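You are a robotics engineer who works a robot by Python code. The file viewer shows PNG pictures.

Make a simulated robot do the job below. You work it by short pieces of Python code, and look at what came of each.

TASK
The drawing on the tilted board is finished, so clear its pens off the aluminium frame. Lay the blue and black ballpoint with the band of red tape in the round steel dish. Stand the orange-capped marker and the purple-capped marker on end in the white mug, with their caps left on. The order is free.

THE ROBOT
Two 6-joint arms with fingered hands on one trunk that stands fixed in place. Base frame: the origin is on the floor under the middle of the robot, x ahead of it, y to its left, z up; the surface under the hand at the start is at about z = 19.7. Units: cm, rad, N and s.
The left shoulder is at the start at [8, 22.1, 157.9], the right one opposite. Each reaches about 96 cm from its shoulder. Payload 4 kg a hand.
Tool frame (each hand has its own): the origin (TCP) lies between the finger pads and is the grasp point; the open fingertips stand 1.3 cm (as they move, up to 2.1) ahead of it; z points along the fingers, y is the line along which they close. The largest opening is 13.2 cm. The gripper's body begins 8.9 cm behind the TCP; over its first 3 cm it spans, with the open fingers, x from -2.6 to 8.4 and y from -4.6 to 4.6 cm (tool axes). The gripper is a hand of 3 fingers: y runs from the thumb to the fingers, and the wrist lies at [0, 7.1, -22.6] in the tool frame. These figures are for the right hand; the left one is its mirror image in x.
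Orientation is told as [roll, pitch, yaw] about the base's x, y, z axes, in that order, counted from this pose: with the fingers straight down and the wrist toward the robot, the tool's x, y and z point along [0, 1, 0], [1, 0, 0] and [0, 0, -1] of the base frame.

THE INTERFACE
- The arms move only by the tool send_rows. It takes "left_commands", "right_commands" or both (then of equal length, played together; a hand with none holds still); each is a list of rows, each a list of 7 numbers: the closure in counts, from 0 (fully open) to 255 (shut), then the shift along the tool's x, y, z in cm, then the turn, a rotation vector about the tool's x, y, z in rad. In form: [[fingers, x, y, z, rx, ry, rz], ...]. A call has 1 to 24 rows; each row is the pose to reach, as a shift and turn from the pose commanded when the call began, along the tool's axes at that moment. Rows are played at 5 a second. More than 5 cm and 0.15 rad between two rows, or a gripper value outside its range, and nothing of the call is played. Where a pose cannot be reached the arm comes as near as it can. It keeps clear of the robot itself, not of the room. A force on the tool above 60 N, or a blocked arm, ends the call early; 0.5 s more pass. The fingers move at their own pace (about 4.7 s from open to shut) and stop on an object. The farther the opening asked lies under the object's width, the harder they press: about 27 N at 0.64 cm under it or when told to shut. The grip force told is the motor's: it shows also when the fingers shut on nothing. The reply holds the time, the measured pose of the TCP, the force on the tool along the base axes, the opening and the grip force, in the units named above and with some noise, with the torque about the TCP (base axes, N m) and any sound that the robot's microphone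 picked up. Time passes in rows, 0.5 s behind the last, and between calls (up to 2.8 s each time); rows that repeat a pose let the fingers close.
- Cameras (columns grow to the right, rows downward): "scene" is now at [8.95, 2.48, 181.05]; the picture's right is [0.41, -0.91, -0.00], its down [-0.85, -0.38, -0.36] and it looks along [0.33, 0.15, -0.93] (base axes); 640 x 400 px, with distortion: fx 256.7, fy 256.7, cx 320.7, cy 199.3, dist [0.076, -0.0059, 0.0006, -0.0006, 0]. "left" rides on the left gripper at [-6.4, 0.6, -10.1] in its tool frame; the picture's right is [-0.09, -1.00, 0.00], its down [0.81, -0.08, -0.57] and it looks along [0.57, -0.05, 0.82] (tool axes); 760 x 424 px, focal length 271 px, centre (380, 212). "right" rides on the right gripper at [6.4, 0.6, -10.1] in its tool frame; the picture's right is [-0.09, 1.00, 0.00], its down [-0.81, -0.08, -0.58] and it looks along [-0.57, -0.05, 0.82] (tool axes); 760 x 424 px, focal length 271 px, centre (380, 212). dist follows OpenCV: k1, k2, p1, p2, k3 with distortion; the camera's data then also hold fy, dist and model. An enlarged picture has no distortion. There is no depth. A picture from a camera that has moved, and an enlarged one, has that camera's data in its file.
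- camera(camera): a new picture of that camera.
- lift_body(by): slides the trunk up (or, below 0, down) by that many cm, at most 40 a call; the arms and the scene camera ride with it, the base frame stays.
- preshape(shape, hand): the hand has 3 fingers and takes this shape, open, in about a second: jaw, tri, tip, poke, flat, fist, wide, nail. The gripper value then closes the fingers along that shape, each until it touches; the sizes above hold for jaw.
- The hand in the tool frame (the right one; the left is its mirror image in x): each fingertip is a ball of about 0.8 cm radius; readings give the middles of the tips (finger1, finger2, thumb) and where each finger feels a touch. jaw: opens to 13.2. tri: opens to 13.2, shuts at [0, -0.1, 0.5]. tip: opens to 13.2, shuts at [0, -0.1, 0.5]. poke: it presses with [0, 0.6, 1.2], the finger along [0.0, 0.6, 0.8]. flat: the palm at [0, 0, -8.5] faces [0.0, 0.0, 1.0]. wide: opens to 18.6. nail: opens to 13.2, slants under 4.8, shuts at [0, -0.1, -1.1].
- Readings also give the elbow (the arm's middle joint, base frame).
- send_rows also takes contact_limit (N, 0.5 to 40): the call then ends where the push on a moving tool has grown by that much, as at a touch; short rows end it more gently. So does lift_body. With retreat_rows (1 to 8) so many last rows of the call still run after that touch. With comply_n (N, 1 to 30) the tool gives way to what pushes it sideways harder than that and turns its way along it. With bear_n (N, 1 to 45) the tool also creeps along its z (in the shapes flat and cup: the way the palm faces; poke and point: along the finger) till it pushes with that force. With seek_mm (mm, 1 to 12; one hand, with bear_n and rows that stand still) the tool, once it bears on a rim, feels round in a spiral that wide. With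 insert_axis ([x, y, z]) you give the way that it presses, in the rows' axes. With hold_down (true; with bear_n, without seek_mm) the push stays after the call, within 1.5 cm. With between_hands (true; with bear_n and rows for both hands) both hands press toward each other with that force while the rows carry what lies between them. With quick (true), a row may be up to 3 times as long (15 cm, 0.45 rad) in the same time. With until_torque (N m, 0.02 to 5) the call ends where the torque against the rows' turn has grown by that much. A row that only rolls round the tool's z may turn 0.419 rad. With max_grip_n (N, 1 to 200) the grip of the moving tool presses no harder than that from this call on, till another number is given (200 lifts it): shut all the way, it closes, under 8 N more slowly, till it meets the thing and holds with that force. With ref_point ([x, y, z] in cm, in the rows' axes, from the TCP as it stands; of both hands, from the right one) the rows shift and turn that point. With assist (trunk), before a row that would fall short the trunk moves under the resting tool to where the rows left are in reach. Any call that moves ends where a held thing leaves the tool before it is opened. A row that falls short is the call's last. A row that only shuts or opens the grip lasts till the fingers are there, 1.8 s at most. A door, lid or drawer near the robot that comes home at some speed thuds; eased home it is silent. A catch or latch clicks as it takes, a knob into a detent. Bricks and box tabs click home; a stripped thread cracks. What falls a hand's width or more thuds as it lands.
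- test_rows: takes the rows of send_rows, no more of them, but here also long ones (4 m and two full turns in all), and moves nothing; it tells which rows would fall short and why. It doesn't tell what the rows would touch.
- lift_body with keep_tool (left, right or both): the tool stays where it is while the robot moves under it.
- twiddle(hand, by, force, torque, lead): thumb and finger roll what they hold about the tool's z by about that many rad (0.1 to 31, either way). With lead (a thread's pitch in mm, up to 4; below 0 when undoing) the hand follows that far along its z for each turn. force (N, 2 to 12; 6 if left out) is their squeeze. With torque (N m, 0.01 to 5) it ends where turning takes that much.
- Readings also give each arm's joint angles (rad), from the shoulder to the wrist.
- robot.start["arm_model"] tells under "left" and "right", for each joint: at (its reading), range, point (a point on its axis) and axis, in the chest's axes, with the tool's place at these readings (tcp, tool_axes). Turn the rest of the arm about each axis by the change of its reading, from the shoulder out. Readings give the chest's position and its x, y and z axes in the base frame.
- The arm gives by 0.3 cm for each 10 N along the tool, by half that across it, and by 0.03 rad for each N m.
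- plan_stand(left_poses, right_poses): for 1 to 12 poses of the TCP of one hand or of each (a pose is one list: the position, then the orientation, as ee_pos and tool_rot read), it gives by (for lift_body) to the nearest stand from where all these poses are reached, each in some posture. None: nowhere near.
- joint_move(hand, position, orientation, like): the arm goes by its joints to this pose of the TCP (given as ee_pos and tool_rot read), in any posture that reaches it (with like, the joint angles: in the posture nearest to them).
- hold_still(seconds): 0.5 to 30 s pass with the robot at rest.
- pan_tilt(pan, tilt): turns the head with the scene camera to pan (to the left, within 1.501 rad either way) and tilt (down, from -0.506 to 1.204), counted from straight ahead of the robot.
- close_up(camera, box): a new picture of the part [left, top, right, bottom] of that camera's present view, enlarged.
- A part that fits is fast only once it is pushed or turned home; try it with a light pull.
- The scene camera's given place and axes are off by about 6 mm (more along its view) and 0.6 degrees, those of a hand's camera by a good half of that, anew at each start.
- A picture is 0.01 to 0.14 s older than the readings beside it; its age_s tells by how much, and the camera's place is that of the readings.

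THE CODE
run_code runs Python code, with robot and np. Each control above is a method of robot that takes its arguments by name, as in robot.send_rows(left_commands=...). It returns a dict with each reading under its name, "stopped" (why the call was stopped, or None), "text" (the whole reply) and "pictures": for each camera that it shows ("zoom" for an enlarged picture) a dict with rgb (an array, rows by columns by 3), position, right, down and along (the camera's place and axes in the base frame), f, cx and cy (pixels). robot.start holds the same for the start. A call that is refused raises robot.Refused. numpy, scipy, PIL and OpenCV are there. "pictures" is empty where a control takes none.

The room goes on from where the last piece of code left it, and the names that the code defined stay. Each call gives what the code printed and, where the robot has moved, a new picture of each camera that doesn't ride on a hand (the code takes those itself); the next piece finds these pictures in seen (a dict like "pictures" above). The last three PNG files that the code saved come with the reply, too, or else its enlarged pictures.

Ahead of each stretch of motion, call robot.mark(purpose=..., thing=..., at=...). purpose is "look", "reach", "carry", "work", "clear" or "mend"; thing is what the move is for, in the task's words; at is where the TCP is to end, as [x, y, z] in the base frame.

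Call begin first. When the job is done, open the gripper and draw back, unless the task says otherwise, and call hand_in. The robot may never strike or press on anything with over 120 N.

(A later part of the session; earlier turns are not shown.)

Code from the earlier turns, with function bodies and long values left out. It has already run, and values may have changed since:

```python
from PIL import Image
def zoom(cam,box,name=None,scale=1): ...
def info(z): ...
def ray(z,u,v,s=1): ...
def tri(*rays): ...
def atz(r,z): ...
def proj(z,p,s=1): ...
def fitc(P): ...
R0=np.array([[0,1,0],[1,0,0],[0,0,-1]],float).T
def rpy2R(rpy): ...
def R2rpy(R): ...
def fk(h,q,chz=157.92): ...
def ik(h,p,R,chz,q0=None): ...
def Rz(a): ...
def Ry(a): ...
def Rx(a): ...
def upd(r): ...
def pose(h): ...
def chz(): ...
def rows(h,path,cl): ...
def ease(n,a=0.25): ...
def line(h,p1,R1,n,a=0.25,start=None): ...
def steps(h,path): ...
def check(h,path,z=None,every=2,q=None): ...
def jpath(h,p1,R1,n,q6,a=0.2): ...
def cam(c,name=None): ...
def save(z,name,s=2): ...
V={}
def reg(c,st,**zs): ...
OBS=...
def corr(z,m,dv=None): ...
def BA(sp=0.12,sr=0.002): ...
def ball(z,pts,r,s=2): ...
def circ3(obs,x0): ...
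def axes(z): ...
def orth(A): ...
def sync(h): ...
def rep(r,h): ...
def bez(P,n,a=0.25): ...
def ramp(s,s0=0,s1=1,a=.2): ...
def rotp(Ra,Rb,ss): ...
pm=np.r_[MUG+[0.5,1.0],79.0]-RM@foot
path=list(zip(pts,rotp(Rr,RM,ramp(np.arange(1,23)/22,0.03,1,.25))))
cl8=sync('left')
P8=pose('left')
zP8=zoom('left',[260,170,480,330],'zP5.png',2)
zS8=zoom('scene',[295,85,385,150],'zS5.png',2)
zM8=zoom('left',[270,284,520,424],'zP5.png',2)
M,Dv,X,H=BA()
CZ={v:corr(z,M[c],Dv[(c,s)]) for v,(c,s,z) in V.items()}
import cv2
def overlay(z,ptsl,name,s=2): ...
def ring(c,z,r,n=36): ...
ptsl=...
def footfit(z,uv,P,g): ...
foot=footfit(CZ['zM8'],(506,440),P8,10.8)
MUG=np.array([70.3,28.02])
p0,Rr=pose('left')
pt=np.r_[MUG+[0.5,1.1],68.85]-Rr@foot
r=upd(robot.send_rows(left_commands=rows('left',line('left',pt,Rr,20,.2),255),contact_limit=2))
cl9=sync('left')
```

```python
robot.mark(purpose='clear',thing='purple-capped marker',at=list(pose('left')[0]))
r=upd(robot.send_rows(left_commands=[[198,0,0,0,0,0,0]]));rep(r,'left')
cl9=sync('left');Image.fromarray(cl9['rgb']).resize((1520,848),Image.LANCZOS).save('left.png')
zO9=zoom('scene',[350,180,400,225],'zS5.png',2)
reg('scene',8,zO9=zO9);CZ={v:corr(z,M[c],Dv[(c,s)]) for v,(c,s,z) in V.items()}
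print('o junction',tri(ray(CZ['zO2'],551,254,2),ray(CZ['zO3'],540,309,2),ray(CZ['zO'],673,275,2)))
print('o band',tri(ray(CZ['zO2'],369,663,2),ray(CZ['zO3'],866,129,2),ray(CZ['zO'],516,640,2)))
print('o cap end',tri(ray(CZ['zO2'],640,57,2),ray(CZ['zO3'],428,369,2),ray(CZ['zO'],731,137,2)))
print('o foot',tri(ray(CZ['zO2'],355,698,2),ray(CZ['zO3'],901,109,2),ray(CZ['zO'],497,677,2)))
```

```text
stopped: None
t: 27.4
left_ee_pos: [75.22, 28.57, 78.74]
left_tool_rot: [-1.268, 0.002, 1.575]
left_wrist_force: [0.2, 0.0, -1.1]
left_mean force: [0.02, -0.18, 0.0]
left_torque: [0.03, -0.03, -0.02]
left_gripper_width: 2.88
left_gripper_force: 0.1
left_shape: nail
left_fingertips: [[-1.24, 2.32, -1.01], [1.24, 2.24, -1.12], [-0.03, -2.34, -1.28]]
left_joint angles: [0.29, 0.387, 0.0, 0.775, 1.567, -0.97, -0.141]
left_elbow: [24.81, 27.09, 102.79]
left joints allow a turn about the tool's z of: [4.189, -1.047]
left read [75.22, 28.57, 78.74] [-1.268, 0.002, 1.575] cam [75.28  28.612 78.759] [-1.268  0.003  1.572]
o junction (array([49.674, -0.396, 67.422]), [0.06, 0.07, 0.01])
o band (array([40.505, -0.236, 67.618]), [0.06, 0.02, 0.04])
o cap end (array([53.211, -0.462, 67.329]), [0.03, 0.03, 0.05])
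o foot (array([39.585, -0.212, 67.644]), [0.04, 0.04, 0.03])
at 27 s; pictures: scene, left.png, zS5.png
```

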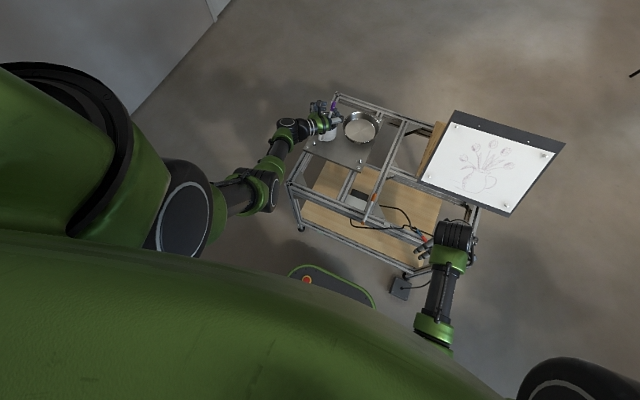

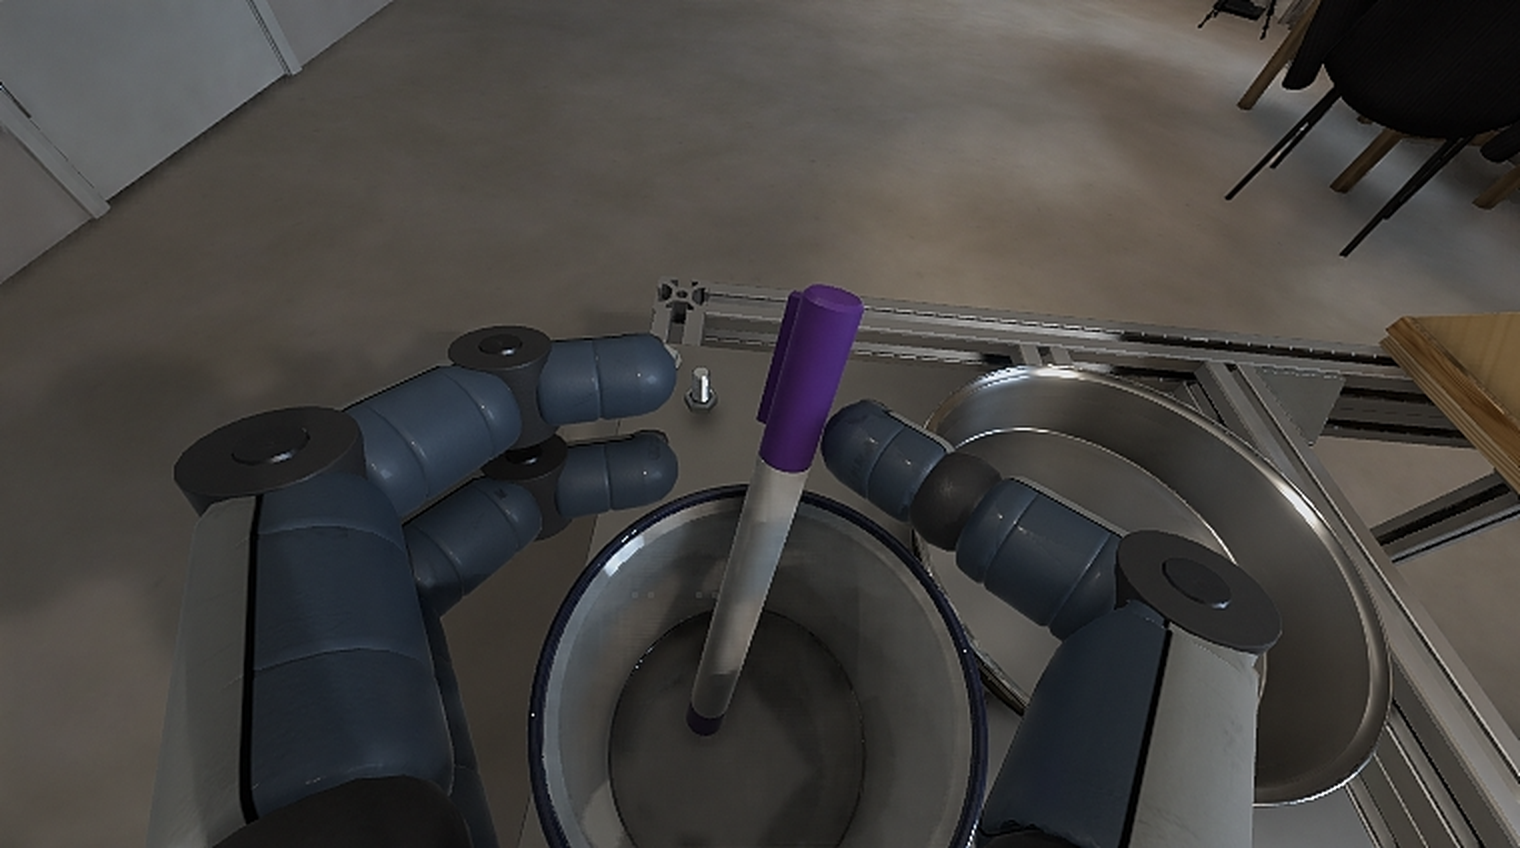

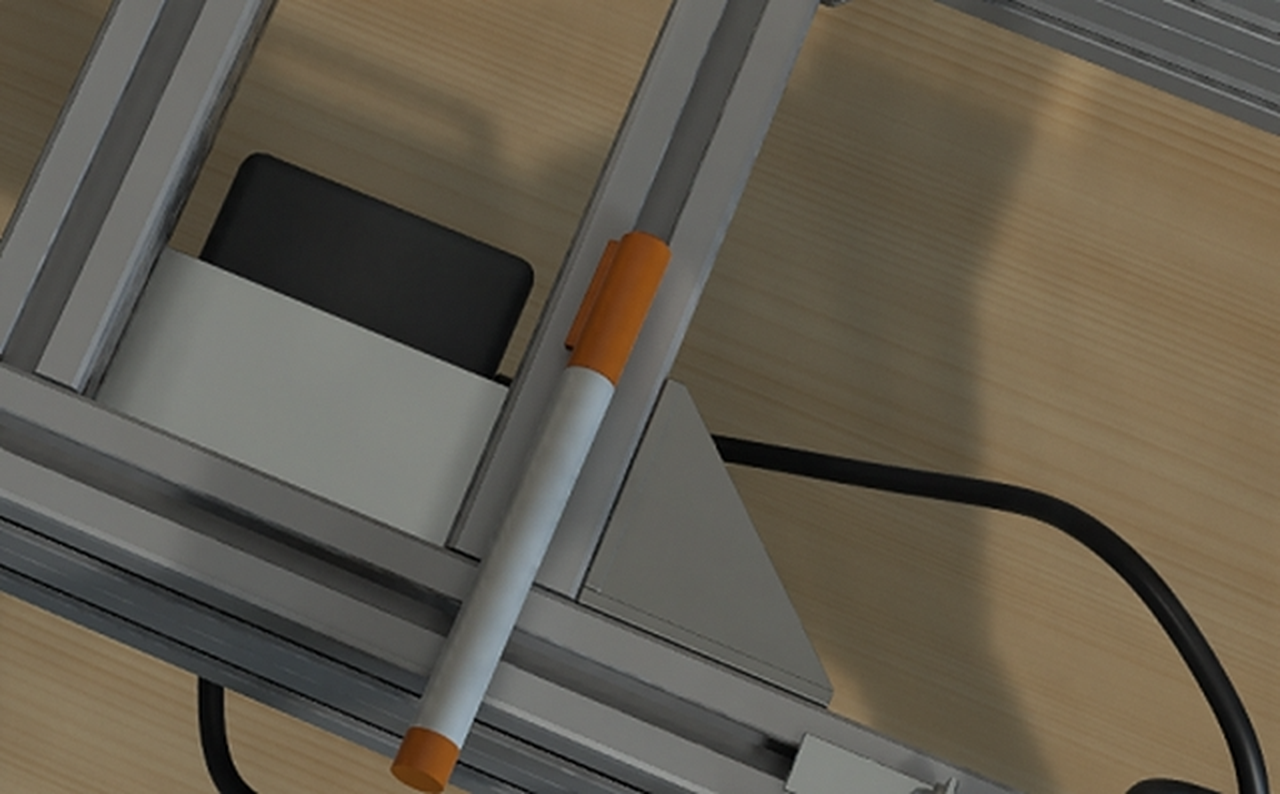

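```python
p0,Rr=pose('left')
po=np.array([50.35,-0.42,70.0]);RO=Rz(89)@R0
pts,s=bez([p0,p0+[-9,-2,7],po+[0,0,15],po],24,.3)
path=list(zip(pts,rotp(Rr,RO,ramp(np.arange(1,25)/24,0.15,0.97,.25))))
print(steps('left',path))
check('left',path,every=3)
cl=np.r_[[195]*14,np.linspace(195,212,10)]
t=robot.test_rows(left_commands=rows('left',path,cl))['text'];print(t)
if t.startswith('every'):
    robot.mark(purpose='reach',thing='orange-capped marker',at=list(po))
    r=upd(robot.send_rows(left_commands=rows('left',path,cl)));rep(r,'left')
    sync('left');P10=pose('left')
    zO10=zoom('left',[200,60,560,350],'zP5.png',2)
    zS10=zoom('scene',[295,85,385,150],'zS5.png',2)
```

```text
(np.float64(2.730413887045123), 0.08589479552382394)
0 [75.132 28.577 78.872] [ 0.289  0.386  0.     0.777  1.568 -0.97  -0.14 ] 0.0 elbow [ 25.  27. 103.]
3 [72.903 27.623 80.34 ] [ 0.283  0.267  0.     1.005  1.493 -0.968 -0.006] 0.0 elbow [ 21.  26. 101.]
6 [68.28  23.923 82.269] [ 0.222  0.085  0.     1.368  1.28  -0.956  0.341] 0.0 elbow [15. 24. 99.]
9 [62.873 17.85  83.023] [ 0.078 -0.034  0.     1.662  0.954 -1.01   0.86 ] 0.0 elbow [11. 22. 98.]
12 [57.998 11.334 82.208] [-0.1   -0.054  0.     1.781  0.721 -1.122  1.295] 0.0 elbow [10. 22. 98.]
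15 [53.696  4.951 79.498] [-0.266 -0.004  0.     1.736  0.616 -1.222  1.611] 0.0 elbow [12. 21. 98.]
18 [50.929  0.544 74.555] [-0.351  0.103  0.     1.515  0.633 -1.275  1.766] 0.0 elbow [15. 19. 99.]
21 [50.364 -0.396 70.758] [-0.351  0.198  0.     1.291  0.681 -1.284  1.768] 0.0 elbow [ 18.  18. 100.]
23 [50.35 -0.42 70.  ] [-0.349  0.211  0.     1.25   0.689 -1.275  1.757] 0.0 elbow [ 19.  18. 100.]
every row is in reach
left fingertips at the last pose, as now bent (base frame): [[51.6, 1.9, 70.8], [49.2, 1.8, 70.9], [50.4, -2.8, 71.0]]
stopped: None
t: 32.6
left_ee_pos: [50.48, -0.26, 69.79]
left_tool_rot: [-0.011, -0.004, 1.556]
left_wrist_force: [-0.4, -0.4, 0.5]
left_torque: [-0.01, 0.0, 0.0]
left_gripper_width: 2.35
left_gripper_force: 0.1
left_shape: nail
left_fingertips: [[-1.27, 2.0, -1.15], [1.24, 1.9, -1.1], [0.04, -2.02, -1.2]]
left_joint angles: [-0.351, 0.206, 0.0, 1.255, 0.682, -1.265, 1.758]
left_elbow: [18.69, 18.13, 99.71]
left joints allow a turn about the tool's z of: [5.061, -0.873]
left read [50.48, -0.26, 69.79] [-0.011, -0.004, 1.556] cam [50.676 -0.49  69.901] [-0.007 -0.005  1.557]
at 33 s; pictures: scene, zP5.png, zS5.png
```

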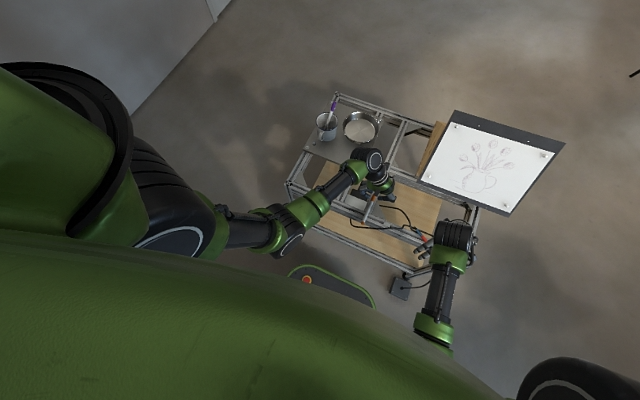

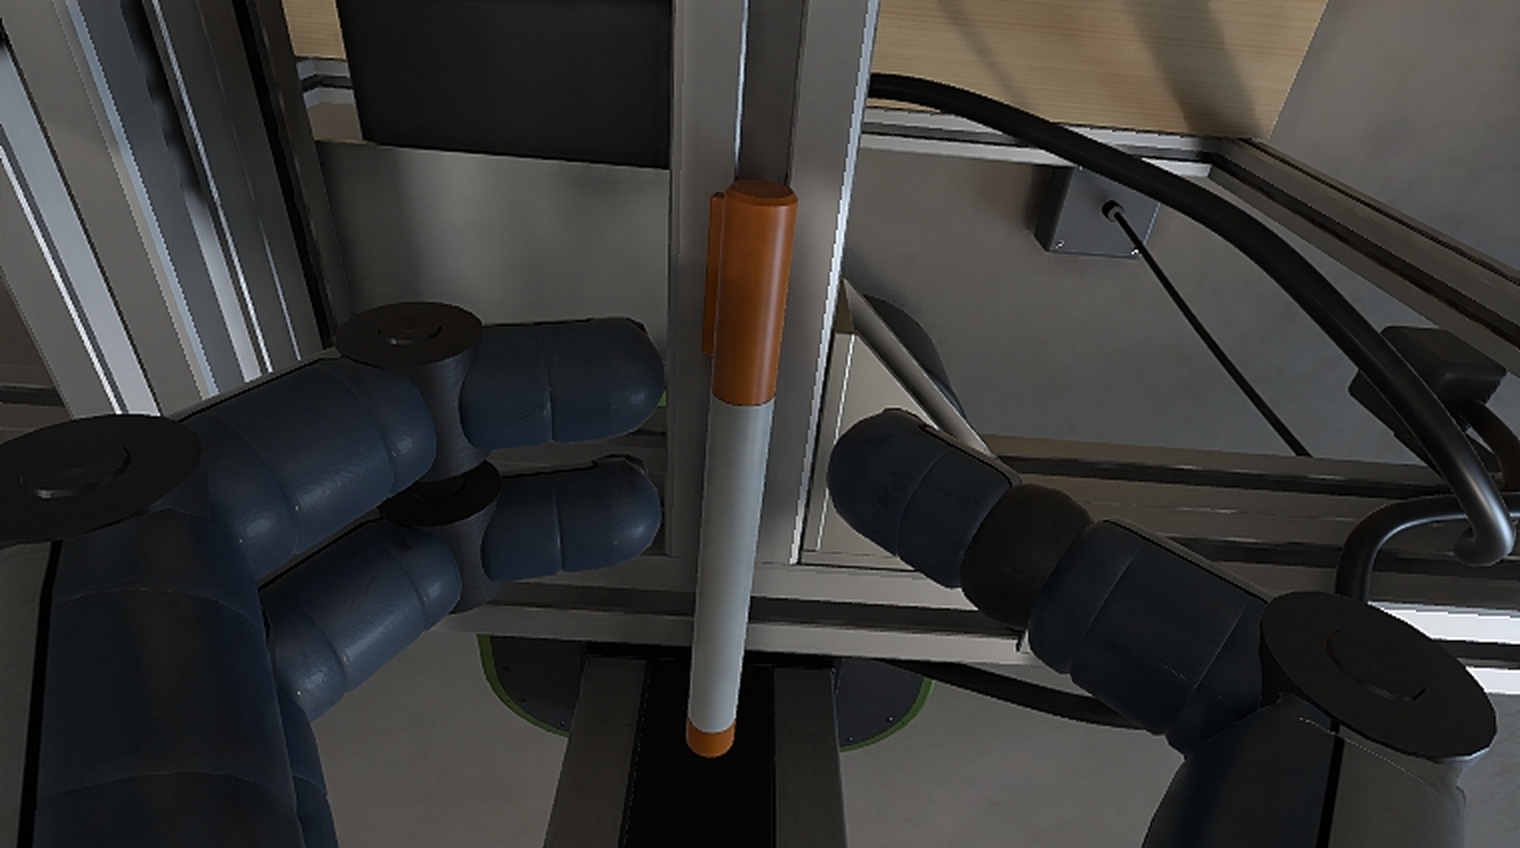

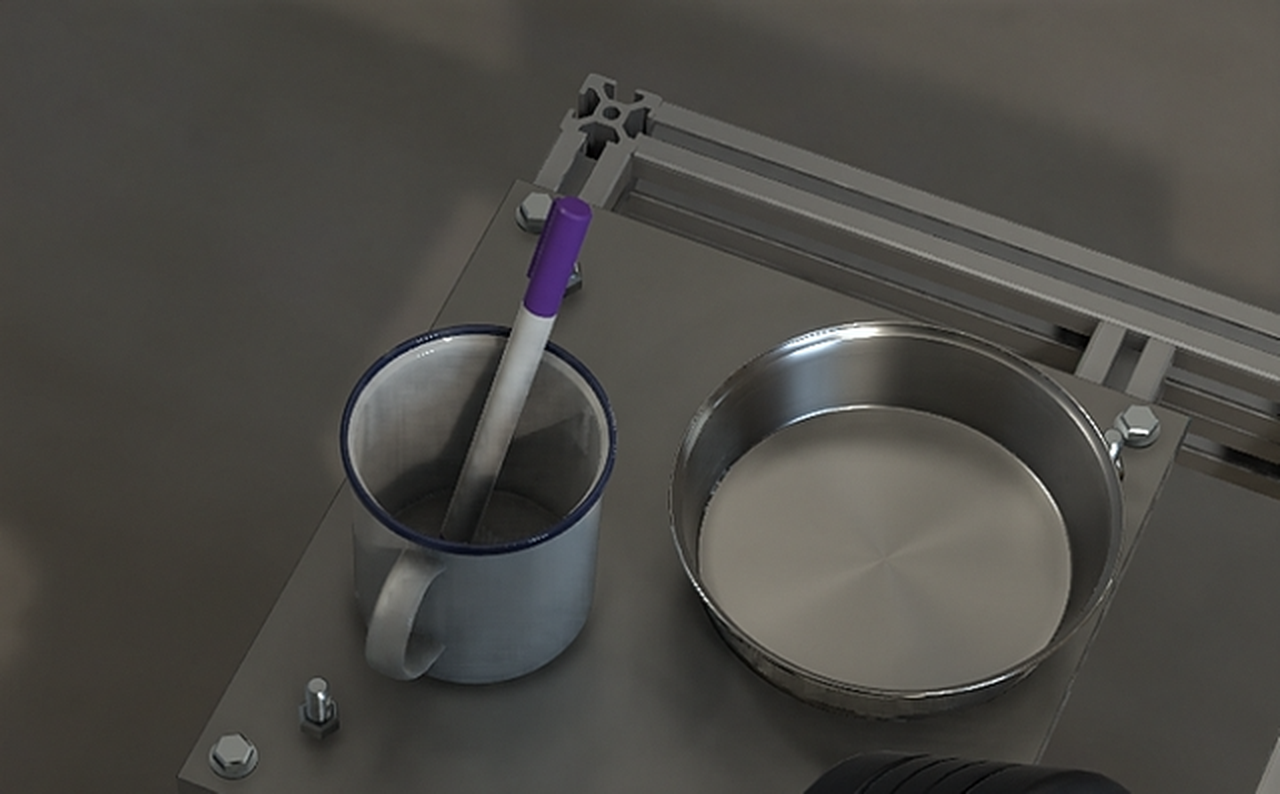

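```python
z=corr(zO10,M['left'])
a=[atz(ray(z,*uv,2),zz) for uv,zz in (((725,196),67.33),((798,199),67.33),((711,395),67.42),((775,398),67.42),((689,724),67.62),((736,724),67.62))]
print(np.array(a));print('MJ',atz(ray(z,793,563,2),H),X['MJ'])
cj=(a[2]+a[3])/2;u=(a[0]+a[1]-a[4]-a[5]);u/=np.linalg.norm(u);print(cj,u)
pg=cj+u*0.4;pg[2]=66.5;pg[1]-=0.04
RO=Rz(90+np.degrees(np.arctan2(u[1],u[0])))@R0
p0,Rr=pose('left')
ss=[.1,.25,.4,.54,.66,.76,.83,.88,.92,.96,1]
path=[(np.r_[p0[:2]+(pg-p0)[:2]*min(1,2*s),p0[2]+(pg[2]-p0[2])*s],R) for s,R in zip(ss,rotp(Rr,RO,np.minimum(1,2*np.array(ss))))]
robot.mark(purpose='reach',thing='orange-capped marker',at=list(pg))
r=upd(robot.send_rows(left_commands=rows('left',path,212),contact_limit=3));rep(r,'left')
sync('left')
zO11=zoom('left',[200,60,560,350],'zP5.png',2)
zS11=zoom('scene',[350,175,410,220],'zS5.png',2)
```

```text
[[53.082  0.157 67.33 ]
 [53.13  -0.993 67.33 ]
 [49.468  0.208 67.42 ]
 [49.502 -0.96  67.42 ]
 [40.046  0.314 67.62 ]
 [40.148 -0.846 67.62 ]]
MJ [45.02  -1.774 66.946] [44.978 -1.852 66.935]
[49.485 -0.376 67.42 ] [ 1.    -0.012 -0.022]
stopped: stopped in row 11 (left hand): the force on the tool changed by as much as was asked; the commanded pose now lies on the row's line, as far along as the tool got
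t: 35.5
left_ee_pos: [49.52, -0.33, 66.87]
left_tool_rot: [-0.002, -0.001, 1.557]
left_wrist_force: [1.0, 0.7, 2.5]
left_torque: [-0.05, 0.01, 0.0]
left_gripper_width: 2.26
left_gripper_force: 0.0
left_shape: nail
left_fingertips: [[-1.27, 1.88, -1.13], [1.24, 1.9, -1.1], [0.04, -2.02, -1.2]]
left_touch: [-, -, [-0.01, -1.76, -0.04]]
left_joint angles: [-0.353, 0.211, 0.0, 1.159, 0.709, -1.199, 1.7]
left_elbow: [18.7, 18.09, 100.07]
left joints allow a turn about the tool's z of: [5.061, -0.873]
stopped in row 11 (left hand): the force on the tool changed by as much as was asked; the commanded pose now lies on the row's line, as far along as the tool got
left read [49.52, -0.33, 66.87] [-0.002, -0.001, 1.557] cam [49.674 -0.403 66.82 ] [-0.     0.002  1.556]
at 35 s; pictures: scene, zP5.png, zS5.png
```

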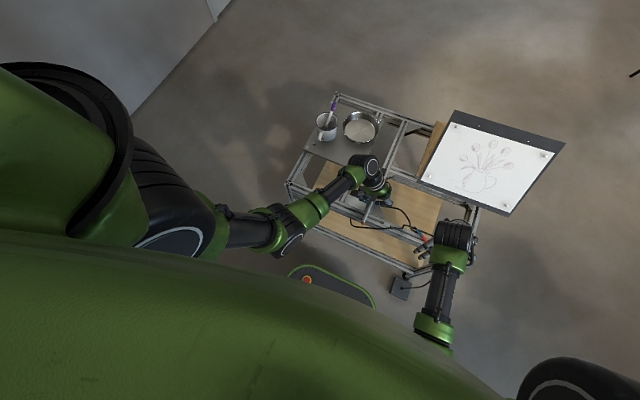

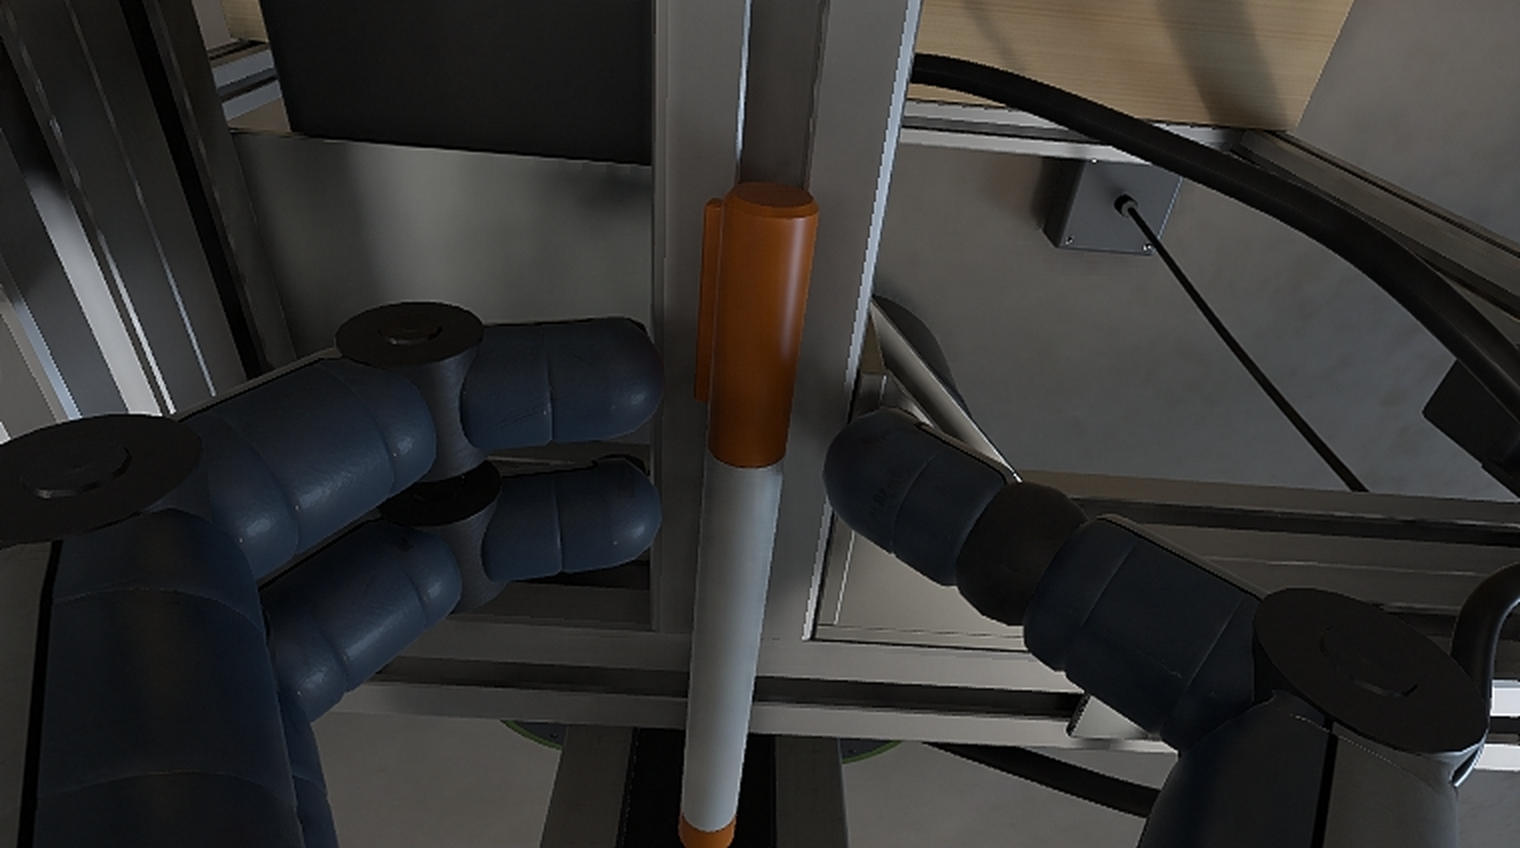

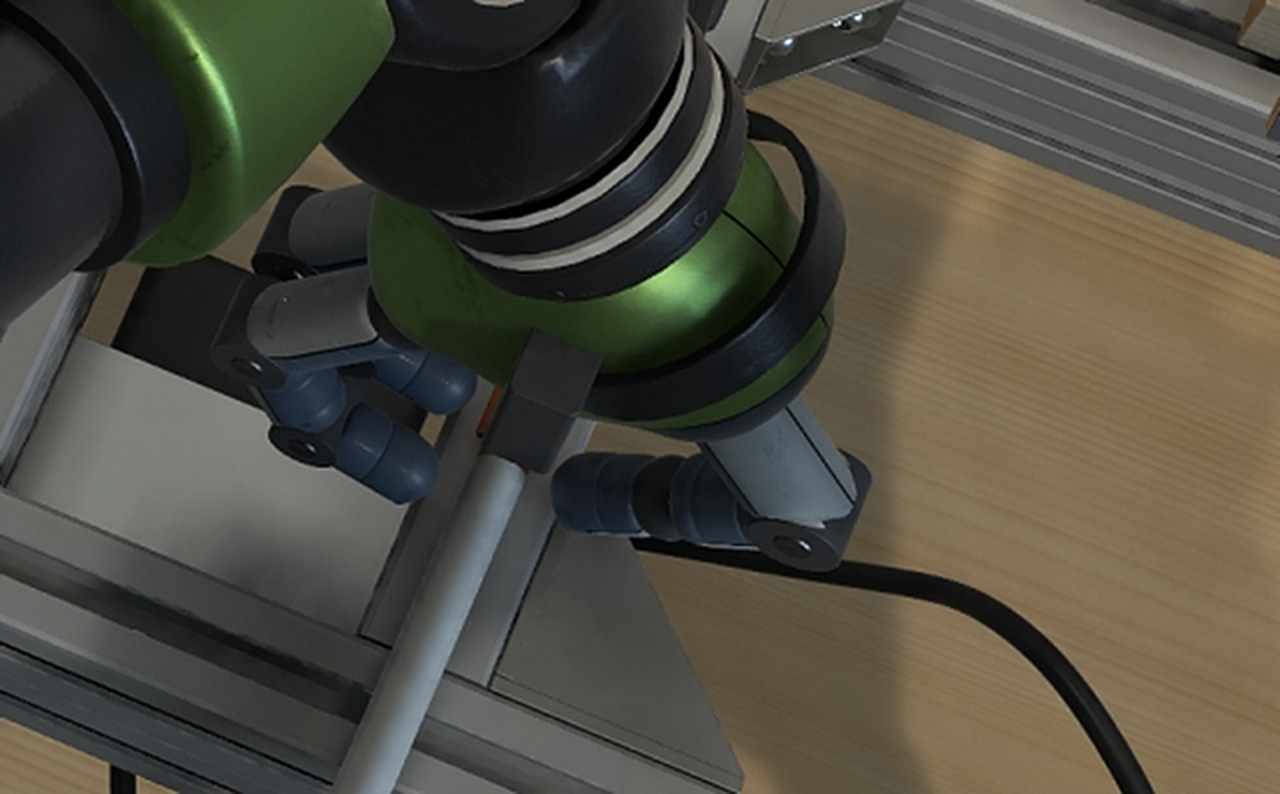

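```python
robot.mark(purpose='reach',thing='orange-capped marker',at=[49.9,-0.4,66.9])
r=upd(robot.send_rows(left_commands=[[212,-0.05,0,-0.25,0,0,0],[229,-0.15,0,-0.27,0,0,0],[229,-0.2,0,-0.27,0,0,0]],max_grip_n=5));rep(r,'left')
zO11=zoom('left',[290,130,490,260],'zP5.png',2)
```

```text
stopped: None
t: 36.4
left_ee_pos: [49.75, -0.34, 66.93]
left_tool_rot: [0.0, 0.0, 1.554]
left_wrist_force: [0.2, -0.7, 0.5]
left_torque: [-0.03, 0.0, 0.01]
left_gripper_width: 1.53
left_gripper_force: 0.0
left_shape: nail
left_fingertips: [[-1.19, 1.46, -1.11], [1.26, 1.47, -1.06], [-0.04, -1.5, -1.32]]
left_joint angles: [-0.353, 0.216, 0.0, 1.159, 0.707, -1.204, 1.702]
left_elbow: [18.99, 17.91, 100.06]
left joints allow a turn about the tool's z of: [5.061, -0.873]
at 36 s; pictures: scene, zP5.png
```

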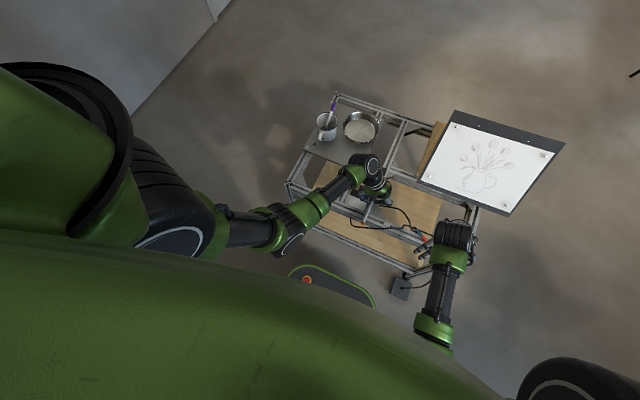

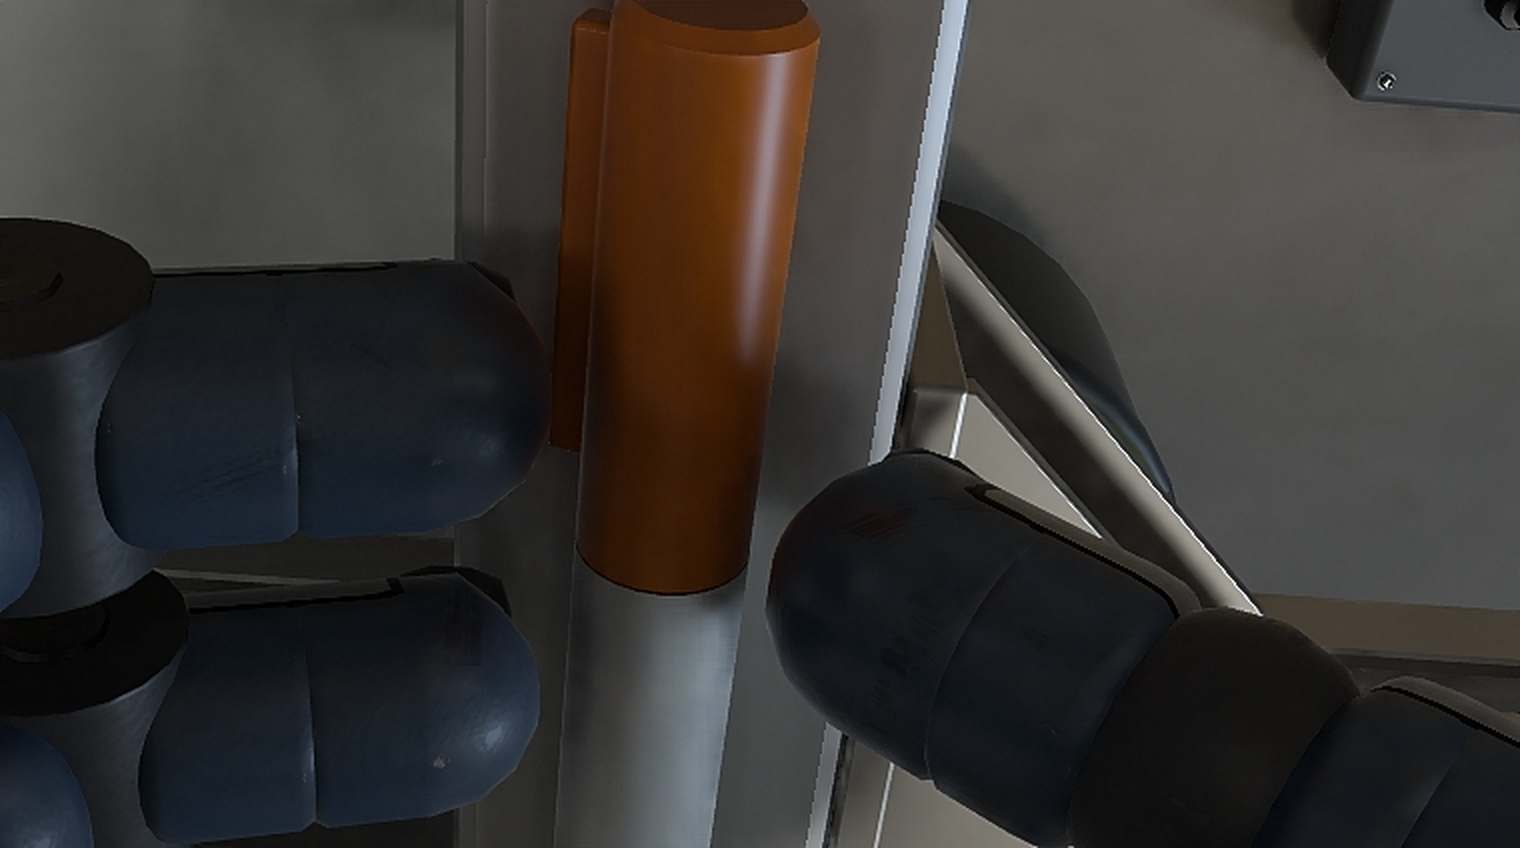

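```python
r=upd(robot.send_rows(left_commands=[[229,0,0,0,0,0,0]]*3+[[255,0,0,0,0,0,0]]*4,max_grip_n=5,bear_n=3));rep(r,'left')
sync('left')
zO12=zoom('left',[290,130,490,260],'zP5.png',2)
zS11=zoom('scene',[360,190,395,215],'zS5.png',2)
```

```text
stopped: None
t: 38.5
left_ee_pos: [49.89, -0.35, 66.76]
left_tool_rot: [0.0, 0.0, 1.554]
left_wrist_force: [-1.0, -0.2, 3.1]
left_mean force: [0.16, 0.24, 2.11]
left_torque: [0.0, 0.01, 0.06]
left_gripper_width: 0.83
left_gripper_force: 5.2
left_shape: nail
left_fingertips: [[-1.19, 1.22, -1.04], [1.17, 1.0, -1.04], [0.04, -1.41, -1.36]]
left_touch: [[-1.22, 0.74, -0.59], [1.14, 0.43, -0.88], [0.02, -0.63, -1.16]]
left_joint angles: [-0.351, 0.22, 0.0, 1.145, 0.709, -1.197, 1.695]
left_elbow: [19.15, 17.99, 100.05]
left joints allow a turn about the tool's z of: [5.061, -0.873]
left read [49.89, -0.35, 66.76] [0.0, 0.0, 1.554] cam [50.017 -0.526 66.806] [-0.    -0.002  1.556]
at 39 s; pictures: scene, zP5.png, zS5.png
```

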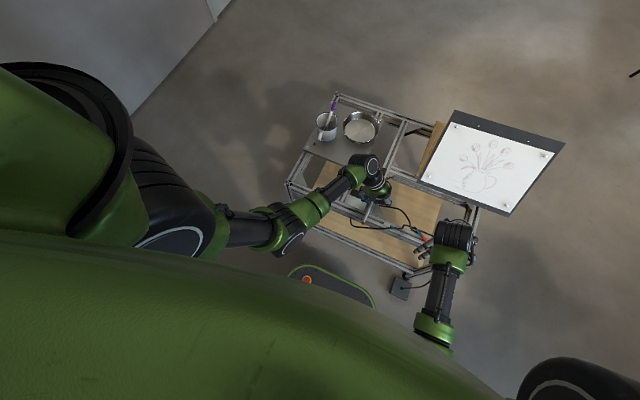

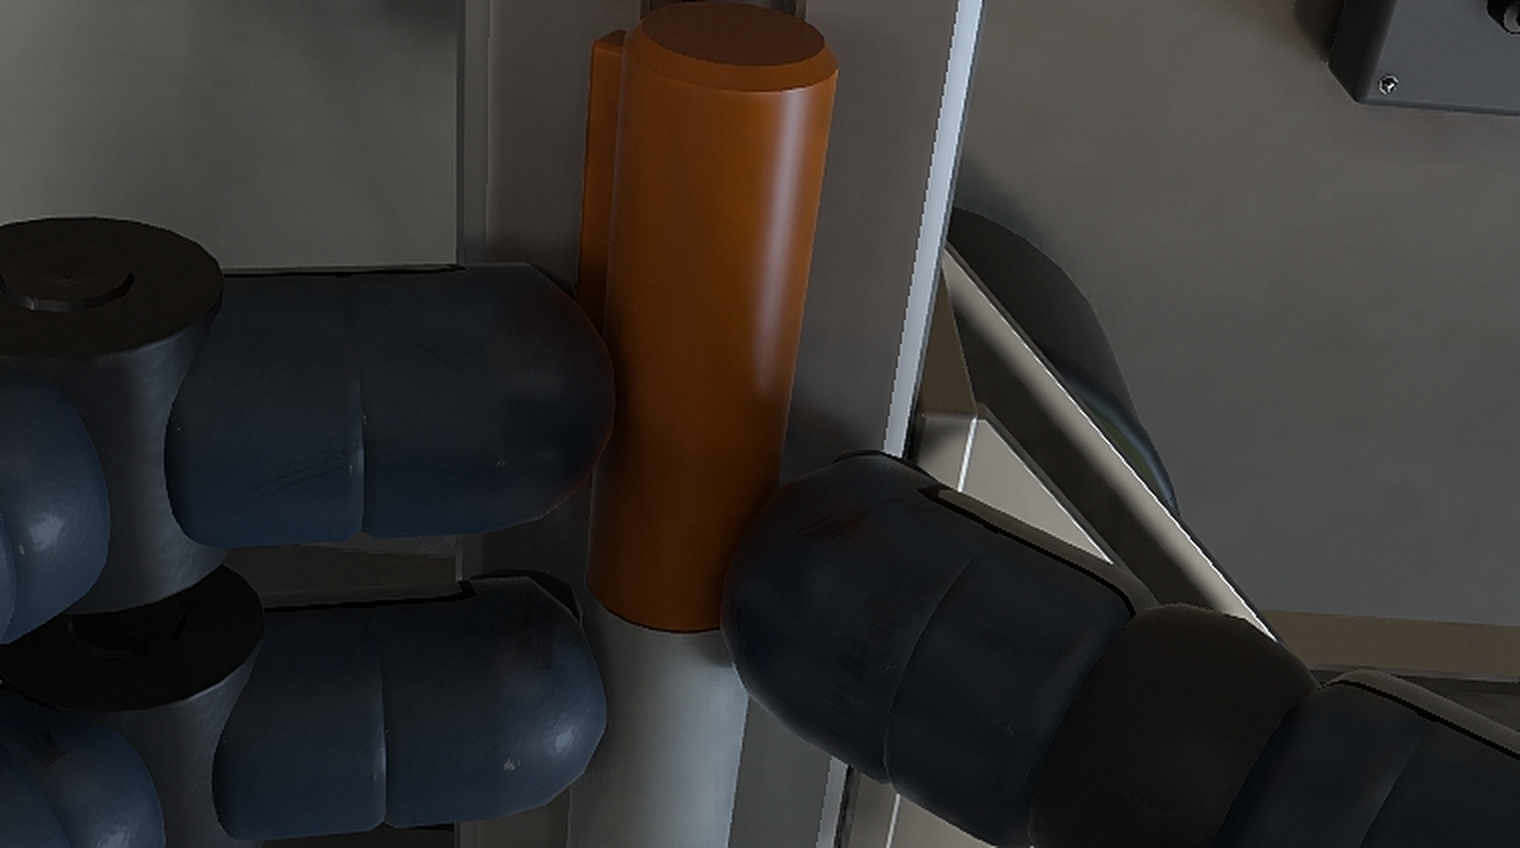

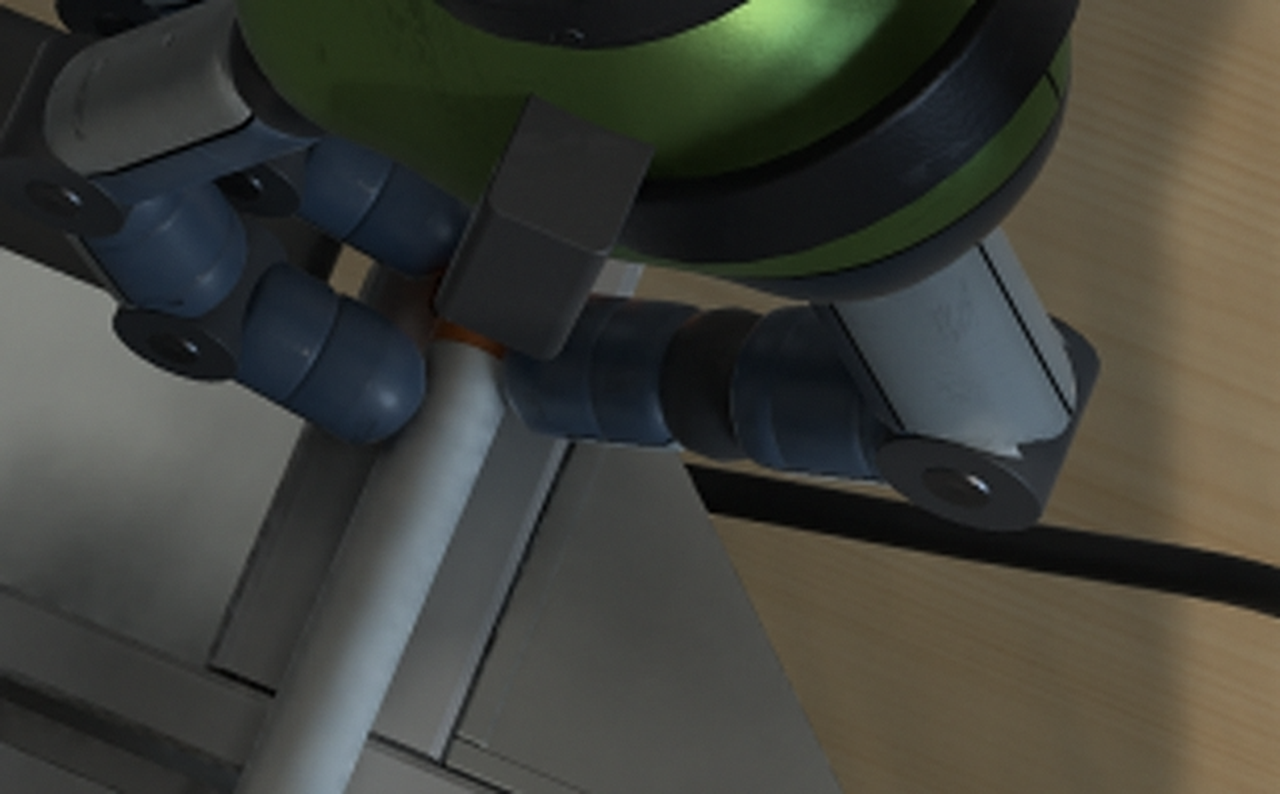

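```python
p0,Rr=pose('left')
robot.mark(purpose='carry',thing='orange-capped marker',at=[73.5,27.0,78.8])
path=[(p0+np.array([0,0,d]),Rr) for d in (0.4,1.0,1.7,2.3)]
r=upd(robot.send_rows(left_commands=rows('left',path,255)));rep(r,'left')
sync('left')
zO13=zoom('left',[290,130,490,260],'zP5.png',2)
zS13=zoom('scene',[350,180,410,225],'zS5.png',2)
```

```text
stopped: None
t: 39.8
left_ee_pos: [49.75, -0.4, 69.08]
left_tool_rot: [0.0, 0.0, 1.554]
left_wrist_force: [-0.2, -0.9, -0.8]
left_torque: [-0.01, 0.02, 0.01]
left_gripper_width: 0.85
left_gripper_force: 4.9
left_shape: nail
left_fingertips: [[-1.19, 1.22, -1.04], [1.2, 0.99, -1.1], [0.04, -1.41, -1.36]]
left_touch: [[-1.12, 0.6, -0.46], [1.03, 0.39, -0.92], [0.02, -0.59, -1.01]]
left_joint angles: [-0.353, 0.197, 0.0, 1.243, 0.691, -1.255, 1.747]
left_elbow: [18.43, 18.08, 99.92]
left joints allow a turn about the tool's z of: [5.061, -0.873]
left read [49.75, -0.4, 69.08] [0.0, 0.0, 1.554] cam [50.093 -0.359 69.029] [-0.     0.     1.554]
at 40 s; pictures: scene, zP5.png, zS5.png
```

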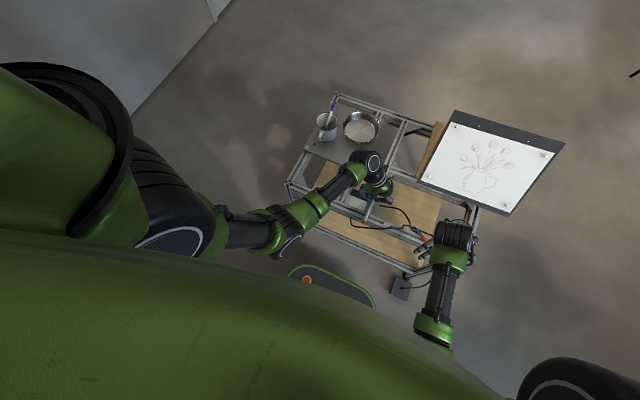

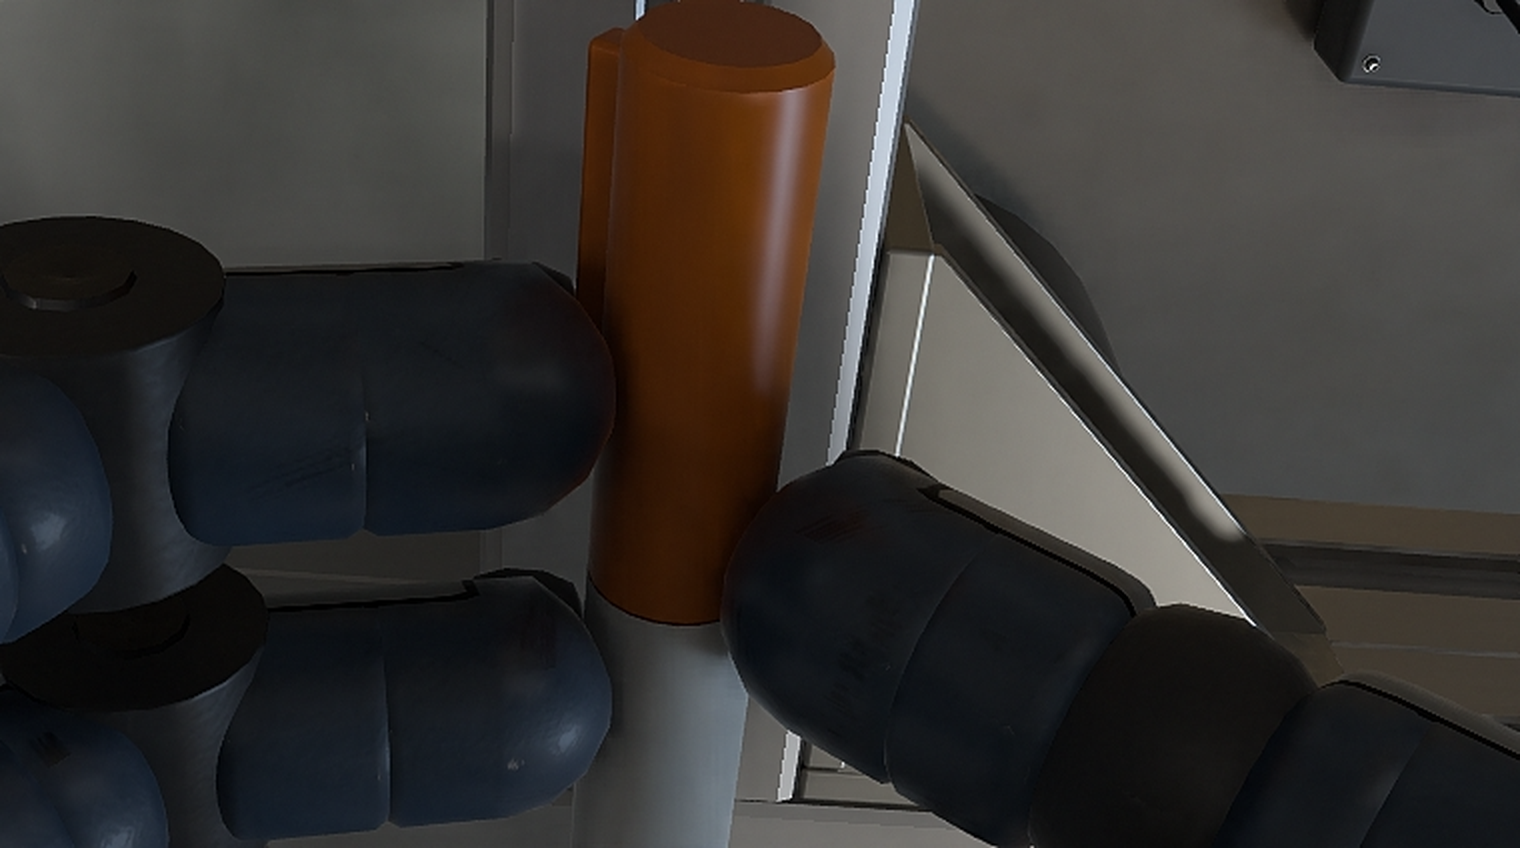

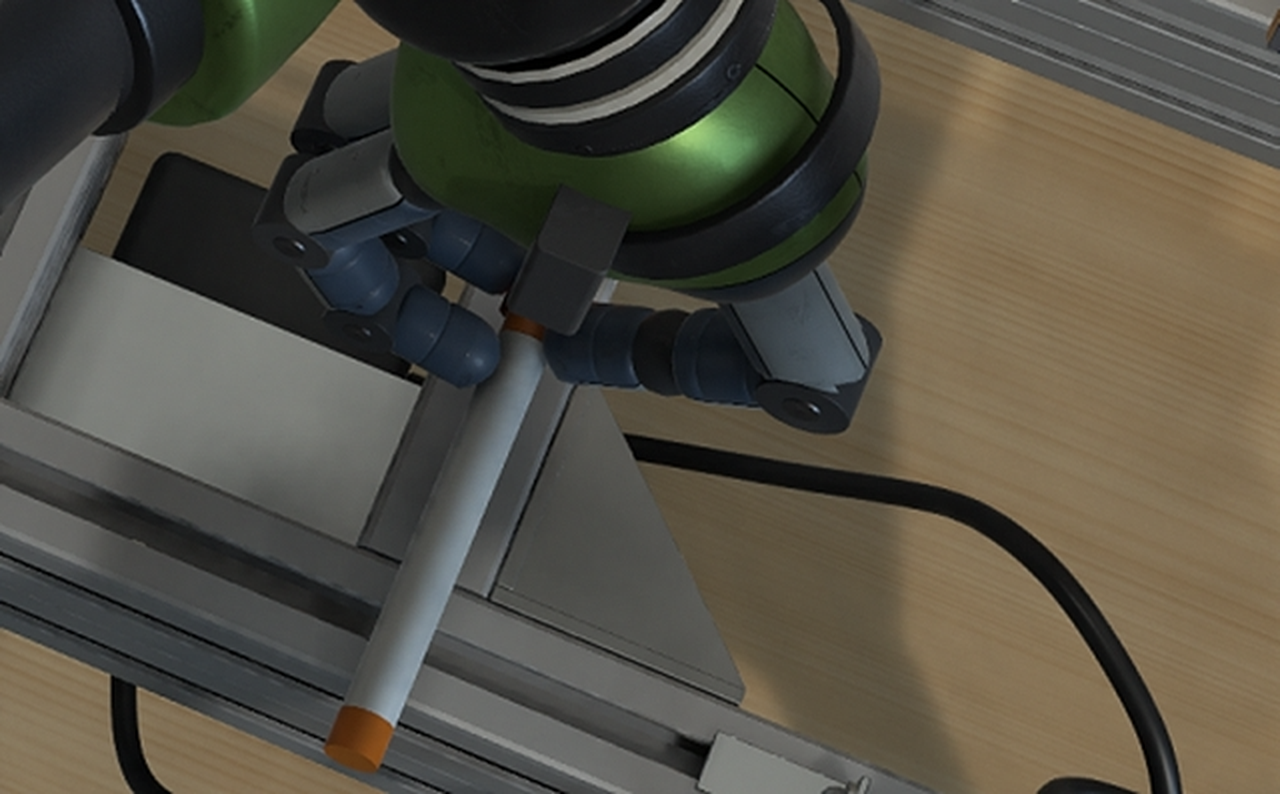

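```python
zO14=zoom('left',[290,130,490,260],None,2)
def om(z):
    a=z['rgb'].astype(float);m=(a[...,0]>1.6*a[...,2]+8)&(a[...,0]>1.4*a[...,1]);ys,xs=np.nonzero(m);return m.sum(),xs.mean().round(2),ys.mean().round(2),ys.max()
print(om(zO12),om(zO13),om(zO14))
zF1=zoom('left',[320,330,410,385],'zP5.png',1);print(om(zF1))
r=upd(robot.hold_still(seconds=1.0));rep(r,'left')
zF2=zoom('left',[320,330,410,385],'zS5.png',1);print(om(zF2))
```

```text
(np.int64(29100), np.float64(345.65), np.float64(144.47), np.int64(316)) (np.int64(28693), np.float64(345.47), np.float64(142.01), np.int64(343)) (np.int64(28697), np.float64(345.49), np.float64(142.01), np.int64(312))
(np.int64(8774), np.float64(378.81), np.float64(101.91), np.int64(148))
stopped: None
t: 40.8
left_ee_pos: [49.77, -0.41, 69.08]
left_tool_rot: [0.0, 0.0, 1.554]
left_wrist_force: [0.5, -0.4, -0.6]
left_mean force: [0.09, 0.09, 0.01]
left_torque: [0.02, 0.01, -0.01]
left_gripper_width: 0.85
left_gripper_force: 5.2
left_shape: nail
left_fingertips: [[-1.19, 1.22, -1.04], [1.2, 0.99, -1.1], [0.04, -1.41, -1.36]]
left_touch: [[-1.13, 0.66, -0.51], [1.03, 0.43, -0.85], [0.0, -0.56, -0.98]]
left_joint angles: [-0.353, 0.199, 0.0, 1.241, 0.691, -1.255, 1.747]
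left_elbow: [18.69, 18.15, 99.85]
(np.int64(8774), np.float64(378.88), np.float64(101.87), np.int64(147))
at 41 s; pictures: scene, zP5.png, zS5.png
```

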